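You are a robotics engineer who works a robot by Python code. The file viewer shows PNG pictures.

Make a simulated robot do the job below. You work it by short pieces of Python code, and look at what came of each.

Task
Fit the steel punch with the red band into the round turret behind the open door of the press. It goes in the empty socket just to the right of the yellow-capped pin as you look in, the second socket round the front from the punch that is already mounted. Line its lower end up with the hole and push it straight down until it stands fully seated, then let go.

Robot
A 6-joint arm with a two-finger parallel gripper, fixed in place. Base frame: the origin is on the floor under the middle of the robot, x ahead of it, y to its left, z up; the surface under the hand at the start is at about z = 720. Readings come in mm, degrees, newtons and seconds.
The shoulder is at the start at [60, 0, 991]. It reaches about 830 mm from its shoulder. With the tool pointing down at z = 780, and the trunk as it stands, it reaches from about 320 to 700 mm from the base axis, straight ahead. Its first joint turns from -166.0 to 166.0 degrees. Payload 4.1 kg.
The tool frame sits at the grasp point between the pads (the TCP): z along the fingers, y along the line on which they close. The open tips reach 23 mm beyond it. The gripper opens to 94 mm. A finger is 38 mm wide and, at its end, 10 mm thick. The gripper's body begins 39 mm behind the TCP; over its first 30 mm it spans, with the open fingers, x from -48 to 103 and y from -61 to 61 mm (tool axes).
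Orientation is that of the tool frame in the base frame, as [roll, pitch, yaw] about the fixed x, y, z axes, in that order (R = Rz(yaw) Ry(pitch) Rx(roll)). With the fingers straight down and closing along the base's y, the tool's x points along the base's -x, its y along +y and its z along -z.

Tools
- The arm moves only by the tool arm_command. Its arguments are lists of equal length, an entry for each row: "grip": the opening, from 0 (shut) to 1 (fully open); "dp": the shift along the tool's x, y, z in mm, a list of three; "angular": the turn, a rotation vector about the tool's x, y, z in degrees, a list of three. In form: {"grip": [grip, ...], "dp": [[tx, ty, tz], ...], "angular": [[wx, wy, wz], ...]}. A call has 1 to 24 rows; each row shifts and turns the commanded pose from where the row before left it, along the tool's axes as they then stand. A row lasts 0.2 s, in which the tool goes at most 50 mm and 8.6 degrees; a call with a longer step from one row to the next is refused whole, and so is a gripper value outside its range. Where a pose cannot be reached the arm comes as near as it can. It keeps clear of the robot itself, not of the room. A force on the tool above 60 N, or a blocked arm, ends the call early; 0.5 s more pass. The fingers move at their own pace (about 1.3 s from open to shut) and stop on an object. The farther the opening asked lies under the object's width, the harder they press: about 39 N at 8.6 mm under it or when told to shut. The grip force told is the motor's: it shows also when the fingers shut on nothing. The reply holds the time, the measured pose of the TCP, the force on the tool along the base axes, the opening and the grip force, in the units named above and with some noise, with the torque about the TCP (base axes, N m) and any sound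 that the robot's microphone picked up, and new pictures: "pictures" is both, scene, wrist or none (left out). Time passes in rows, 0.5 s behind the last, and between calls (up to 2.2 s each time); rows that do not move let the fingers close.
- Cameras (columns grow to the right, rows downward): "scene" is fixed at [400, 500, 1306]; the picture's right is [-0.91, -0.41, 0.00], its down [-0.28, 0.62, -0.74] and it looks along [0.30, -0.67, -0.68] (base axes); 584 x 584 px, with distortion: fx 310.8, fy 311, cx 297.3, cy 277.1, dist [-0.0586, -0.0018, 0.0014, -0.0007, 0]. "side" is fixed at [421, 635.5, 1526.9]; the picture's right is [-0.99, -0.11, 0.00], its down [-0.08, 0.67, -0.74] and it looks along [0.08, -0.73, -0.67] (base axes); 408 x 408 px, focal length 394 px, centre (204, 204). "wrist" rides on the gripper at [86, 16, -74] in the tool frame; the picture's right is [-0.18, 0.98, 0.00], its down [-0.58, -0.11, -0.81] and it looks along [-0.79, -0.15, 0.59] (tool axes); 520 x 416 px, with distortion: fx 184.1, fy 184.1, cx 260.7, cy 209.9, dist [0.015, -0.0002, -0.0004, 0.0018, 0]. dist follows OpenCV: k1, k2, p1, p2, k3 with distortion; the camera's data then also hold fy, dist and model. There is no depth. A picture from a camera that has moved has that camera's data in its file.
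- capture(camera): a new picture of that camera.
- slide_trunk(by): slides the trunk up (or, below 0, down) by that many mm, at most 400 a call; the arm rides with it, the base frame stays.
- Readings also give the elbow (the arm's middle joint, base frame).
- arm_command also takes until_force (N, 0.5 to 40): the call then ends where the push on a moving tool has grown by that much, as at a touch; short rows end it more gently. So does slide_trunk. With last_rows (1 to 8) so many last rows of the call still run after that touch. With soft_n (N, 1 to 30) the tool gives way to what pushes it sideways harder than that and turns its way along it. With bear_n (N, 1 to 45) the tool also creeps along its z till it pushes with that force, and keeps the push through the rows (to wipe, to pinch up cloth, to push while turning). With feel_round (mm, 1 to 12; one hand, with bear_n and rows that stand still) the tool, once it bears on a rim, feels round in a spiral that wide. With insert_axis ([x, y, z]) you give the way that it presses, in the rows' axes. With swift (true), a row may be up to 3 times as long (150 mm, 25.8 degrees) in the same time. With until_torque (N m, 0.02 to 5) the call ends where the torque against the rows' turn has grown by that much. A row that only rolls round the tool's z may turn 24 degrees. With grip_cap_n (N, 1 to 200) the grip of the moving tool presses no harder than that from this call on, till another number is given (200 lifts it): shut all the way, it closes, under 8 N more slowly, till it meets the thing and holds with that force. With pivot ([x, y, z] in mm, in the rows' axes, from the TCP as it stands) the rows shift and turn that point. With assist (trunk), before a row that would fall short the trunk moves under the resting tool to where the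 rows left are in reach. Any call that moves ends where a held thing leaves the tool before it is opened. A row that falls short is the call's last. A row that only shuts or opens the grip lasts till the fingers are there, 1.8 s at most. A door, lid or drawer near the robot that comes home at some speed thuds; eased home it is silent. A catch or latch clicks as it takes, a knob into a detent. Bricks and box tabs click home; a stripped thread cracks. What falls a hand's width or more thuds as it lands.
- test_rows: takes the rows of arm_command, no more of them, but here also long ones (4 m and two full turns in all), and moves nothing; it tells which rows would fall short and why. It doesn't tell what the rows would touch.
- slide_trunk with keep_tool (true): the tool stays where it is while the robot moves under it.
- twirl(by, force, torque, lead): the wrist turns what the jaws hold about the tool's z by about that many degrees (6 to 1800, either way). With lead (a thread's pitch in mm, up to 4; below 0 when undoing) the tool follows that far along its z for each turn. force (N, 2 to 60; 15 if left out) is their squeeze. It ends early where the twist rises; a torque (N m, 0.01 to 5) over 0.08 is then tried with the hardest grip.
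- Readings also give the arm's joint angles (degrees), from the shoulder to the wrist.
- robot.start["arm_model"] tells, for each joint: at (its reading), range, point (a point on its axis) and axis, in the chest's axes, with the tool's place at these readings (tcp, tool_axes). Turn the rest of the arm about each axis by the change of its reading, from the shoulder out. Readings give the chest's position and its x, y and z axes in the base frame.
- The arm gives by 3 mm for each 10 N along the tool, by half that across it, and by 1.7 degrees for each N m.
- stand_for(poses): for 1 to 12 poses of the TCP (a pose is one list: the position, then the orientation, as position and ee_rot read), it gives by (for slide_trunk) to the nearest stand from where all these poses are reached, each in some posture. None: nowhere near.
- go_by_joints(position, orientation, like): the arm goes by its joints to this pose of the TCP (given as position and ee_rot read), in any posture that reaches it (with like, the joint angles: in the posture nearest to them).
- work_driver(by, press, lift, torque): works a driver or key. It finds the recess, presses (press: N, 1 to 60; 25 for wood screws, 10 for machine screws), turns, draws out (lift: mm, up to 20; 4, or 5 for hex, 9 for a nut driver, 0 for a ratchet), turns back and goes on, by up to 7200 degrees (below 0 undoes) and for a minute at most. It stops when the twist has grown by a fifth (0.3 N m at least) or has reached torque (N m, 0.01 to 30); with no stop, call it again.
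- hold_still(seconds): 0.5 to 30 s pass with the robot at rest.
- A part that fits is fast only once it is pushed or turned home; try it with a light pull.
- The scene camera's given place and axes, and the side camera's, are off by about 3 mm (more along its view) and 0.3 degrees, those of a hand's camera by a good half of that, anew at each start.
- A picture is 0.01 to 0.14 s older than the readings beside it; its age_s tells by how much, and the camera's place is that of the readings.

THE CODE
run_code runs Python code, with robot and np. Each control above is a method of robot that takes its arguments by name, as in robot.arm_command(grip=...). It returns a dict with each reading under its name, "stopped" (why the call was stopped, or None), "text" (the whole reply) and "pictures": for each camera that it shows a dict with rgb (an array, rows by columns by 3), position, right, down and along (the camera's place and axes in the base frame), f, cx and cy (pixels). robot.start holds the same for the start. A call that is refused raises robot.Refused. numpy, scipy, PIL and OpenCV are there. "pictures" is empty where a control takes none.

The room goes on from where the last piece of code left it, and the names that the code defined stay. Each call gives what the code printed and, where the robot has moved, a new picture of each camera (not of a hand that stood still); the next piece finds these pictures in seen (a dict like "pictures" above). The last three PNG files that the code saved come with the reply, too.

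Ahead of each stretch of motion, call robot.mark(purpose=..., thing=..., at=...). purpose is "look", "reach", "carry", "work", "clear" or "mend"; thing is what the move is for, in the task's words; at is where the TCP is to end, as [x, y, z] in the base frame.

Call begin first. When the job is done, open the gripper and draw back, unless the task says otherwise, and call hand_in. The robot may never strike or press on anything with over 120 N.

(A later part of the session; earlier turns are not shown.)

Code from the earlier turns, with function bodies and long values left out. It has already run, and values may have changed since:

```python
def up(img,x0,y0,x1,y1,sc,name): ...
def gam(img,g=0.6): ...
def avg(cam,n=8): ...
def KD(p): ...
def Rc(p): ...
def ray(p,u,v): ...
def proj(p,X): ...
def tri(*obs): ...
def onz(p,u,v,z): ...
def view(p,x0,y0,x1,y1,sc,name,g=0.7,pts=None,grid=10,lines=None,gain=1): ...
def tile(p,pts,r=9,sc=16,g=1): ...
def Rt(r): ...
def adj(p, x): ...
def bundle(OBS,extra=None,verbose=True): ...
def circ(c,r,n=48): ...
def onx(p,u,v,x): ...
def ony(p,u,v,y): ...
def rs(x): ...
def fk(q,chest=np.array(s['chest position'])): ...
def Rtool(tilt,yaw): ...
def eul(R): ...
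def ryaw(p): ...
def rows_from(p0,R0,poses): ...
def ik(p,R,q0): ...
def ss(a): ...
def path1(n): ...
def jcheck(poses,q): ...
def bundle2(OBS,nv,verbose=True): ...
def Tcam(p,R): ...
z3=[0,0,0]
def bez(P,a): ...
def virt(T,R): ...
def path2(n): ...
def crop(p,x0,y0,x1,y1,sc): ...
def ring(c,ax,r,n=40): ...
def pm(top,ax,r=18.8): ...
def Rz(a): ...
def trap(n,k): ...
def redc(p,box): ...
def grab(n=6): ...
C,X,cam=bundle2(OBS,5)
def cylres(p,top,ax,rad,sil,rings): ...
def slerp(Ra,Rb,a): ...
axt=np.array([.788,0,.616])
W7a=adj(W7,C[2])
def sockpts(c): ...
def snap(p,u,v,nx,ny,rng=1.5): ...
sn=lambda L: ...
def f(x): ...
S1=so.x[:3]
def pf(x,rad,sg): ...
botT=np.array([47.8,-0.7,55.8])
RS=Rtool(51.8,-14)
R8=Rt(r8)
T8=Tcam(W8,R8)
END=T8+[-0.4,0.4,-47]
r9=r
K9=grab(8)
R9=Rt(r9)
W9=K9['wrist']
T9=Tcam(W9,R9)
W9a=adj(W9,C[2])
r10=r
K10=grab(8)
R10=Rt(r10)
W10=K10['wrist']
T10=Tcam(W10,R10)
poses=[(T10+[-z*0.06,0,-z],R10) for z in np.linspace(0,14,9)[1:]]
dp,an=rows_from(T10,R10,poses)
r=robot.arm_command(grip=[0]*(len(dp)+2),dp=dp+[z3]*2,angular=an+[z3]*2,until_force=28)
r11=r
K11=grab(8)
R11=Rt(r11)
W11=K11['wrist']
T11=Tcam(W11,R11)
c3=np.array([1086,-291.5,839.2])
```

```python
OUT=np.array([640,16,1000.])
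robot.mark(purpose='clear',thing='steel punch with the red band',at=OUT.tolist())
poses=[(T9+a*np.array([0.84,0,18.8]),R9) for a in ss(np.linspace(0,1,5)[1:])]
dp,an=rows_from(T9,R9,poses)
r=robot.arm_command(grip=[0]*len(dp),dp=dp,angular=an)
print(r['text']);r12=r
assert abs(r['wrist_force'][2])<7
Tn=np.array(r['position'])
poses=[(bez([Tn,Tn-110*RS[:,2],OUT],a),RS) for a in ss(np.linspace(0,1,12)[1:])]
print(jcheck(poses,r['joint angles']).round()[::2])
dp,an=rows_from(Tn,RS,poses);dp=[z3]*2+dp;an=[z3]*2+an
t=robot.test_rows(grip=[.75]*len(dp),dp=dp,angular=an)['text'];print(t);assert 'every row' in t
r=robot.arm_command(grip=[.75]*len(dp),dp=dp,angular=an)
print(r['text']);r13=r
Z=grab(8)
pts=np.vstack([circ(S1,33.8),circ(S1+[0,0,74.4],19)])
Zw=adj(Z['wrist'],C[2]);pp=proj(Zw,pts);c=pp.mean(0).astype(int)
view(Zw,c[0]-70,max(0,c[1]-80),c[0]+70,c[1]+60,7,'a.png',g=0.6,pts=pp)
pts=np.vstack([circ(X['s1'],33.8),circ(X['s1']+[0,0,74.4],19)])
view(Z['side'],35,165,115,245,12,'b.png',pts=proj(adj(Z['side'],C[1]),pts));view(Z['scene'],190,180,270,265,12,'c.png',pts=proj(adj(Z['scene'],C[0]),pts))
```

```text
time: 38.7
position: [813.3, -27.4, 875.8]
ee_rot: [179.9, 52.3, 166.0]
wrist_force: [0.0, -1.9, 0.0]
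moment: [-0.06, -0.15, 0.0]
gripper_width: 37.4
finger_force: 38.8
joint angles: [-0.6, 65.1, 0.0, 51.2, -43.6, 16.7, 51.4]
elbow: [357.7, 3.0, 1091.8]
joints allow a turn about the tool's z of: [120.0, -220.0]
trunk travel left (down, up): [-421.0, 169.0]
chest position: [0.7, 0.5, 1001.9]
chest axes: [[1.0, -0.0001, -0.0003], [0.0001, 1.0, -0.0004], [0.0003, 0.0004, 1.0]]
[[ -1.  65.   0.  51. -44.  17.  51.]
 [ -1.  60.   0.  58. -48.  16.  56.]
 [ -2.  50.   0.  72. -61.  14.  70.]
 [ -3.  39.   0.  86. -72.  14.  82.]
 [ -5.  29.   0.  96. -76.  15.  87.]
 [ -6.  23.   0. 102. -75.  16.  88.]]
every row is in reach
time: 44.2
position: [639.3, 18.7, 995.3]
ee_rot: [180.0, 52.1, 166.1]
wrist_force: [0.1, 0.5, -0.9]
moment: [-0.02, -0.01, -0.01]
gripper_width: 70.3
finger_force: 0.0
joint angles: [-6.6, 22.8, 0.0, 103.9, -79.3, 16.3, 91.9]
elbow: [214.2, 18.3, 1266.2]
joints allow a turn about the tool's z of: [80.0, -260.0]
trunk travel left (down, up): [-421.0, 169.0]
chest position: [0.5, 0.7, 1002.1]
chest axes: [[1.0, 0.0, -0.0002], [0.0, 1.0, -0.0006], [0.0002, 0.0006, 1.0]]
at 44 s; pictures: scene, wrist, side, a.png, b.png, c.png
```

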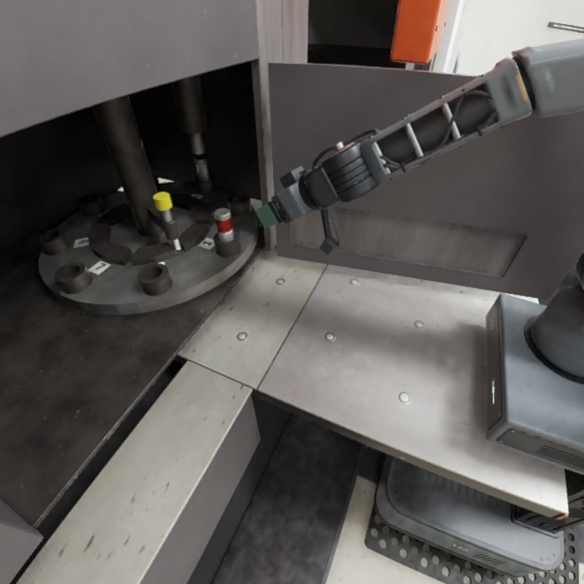

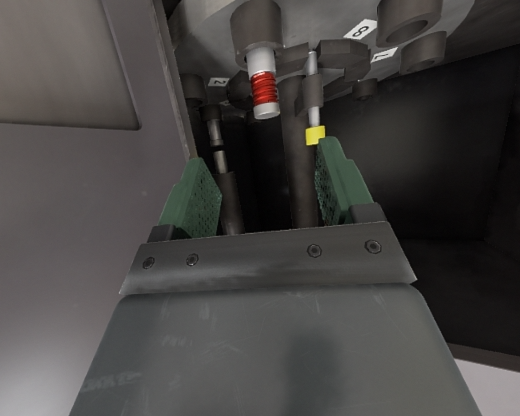

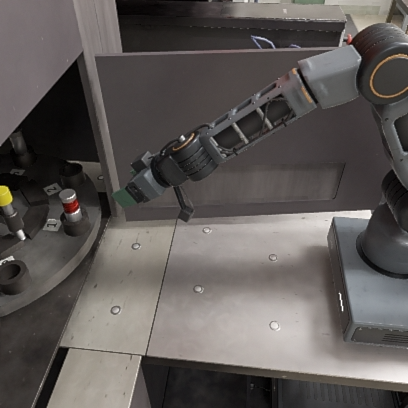

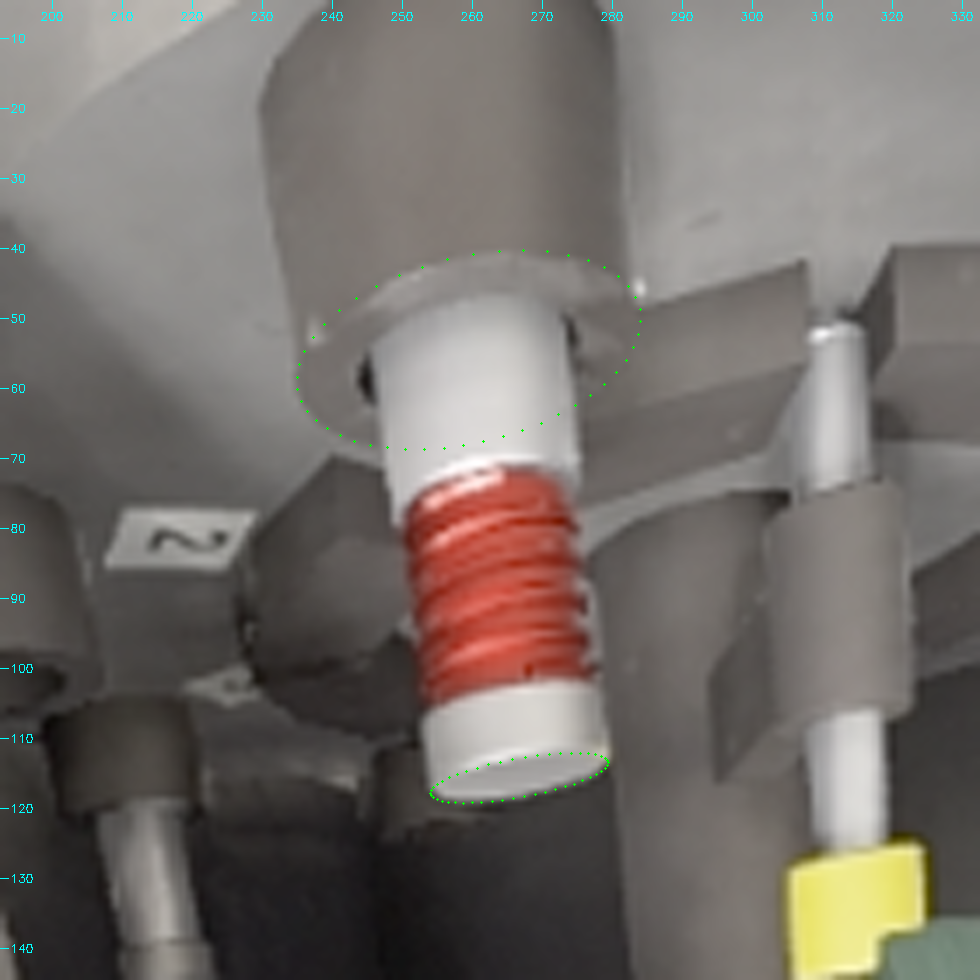

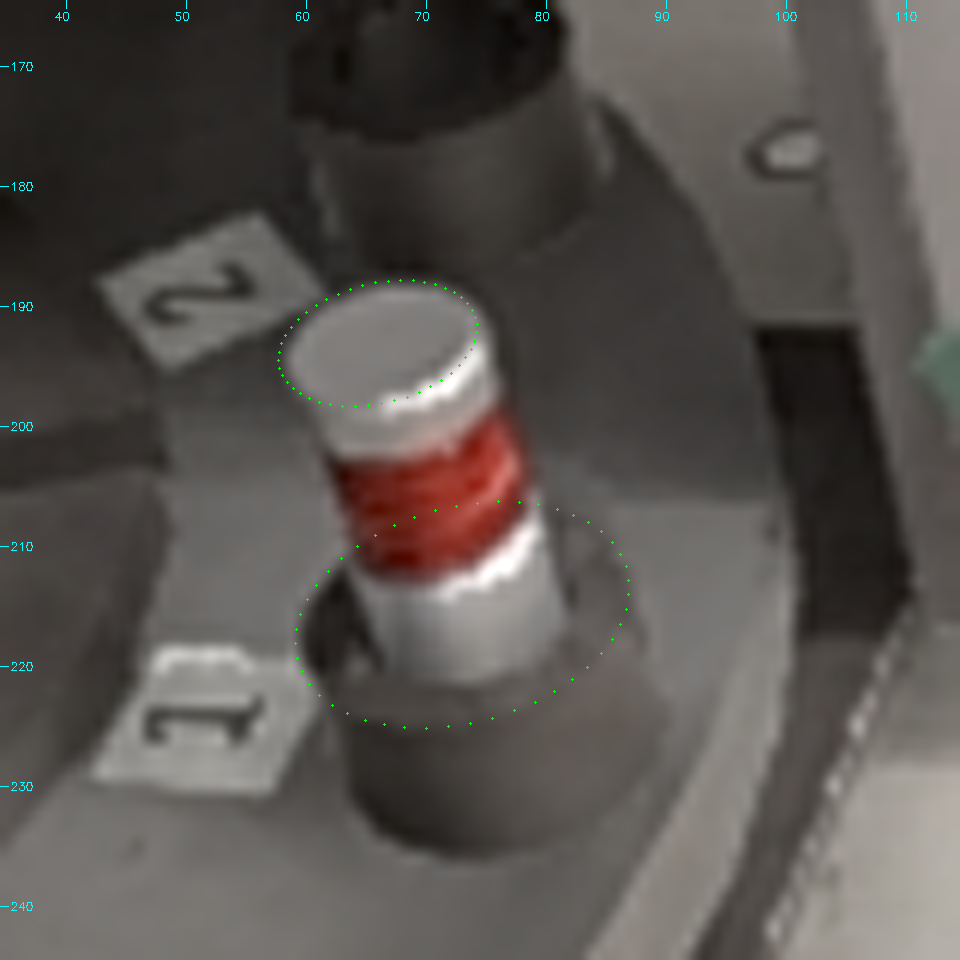

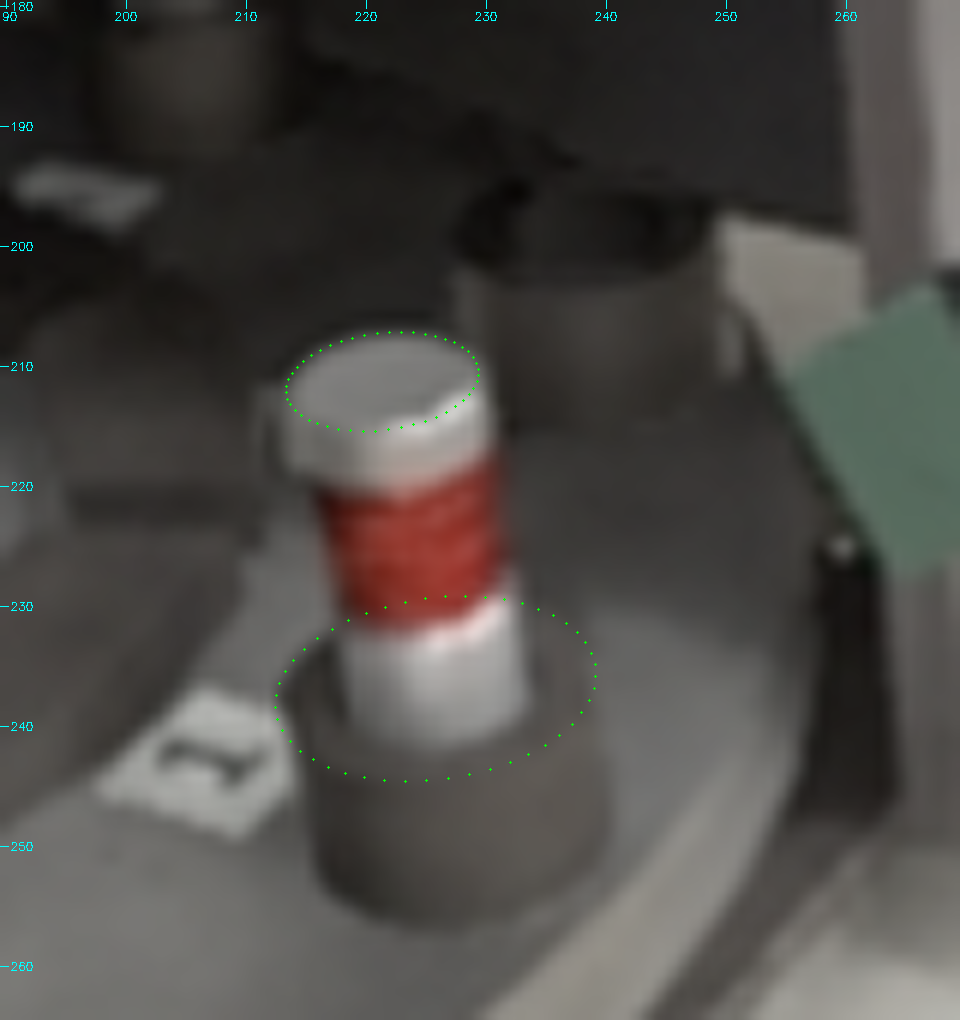

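Request:
hand_in()

```text
Handed in.
```

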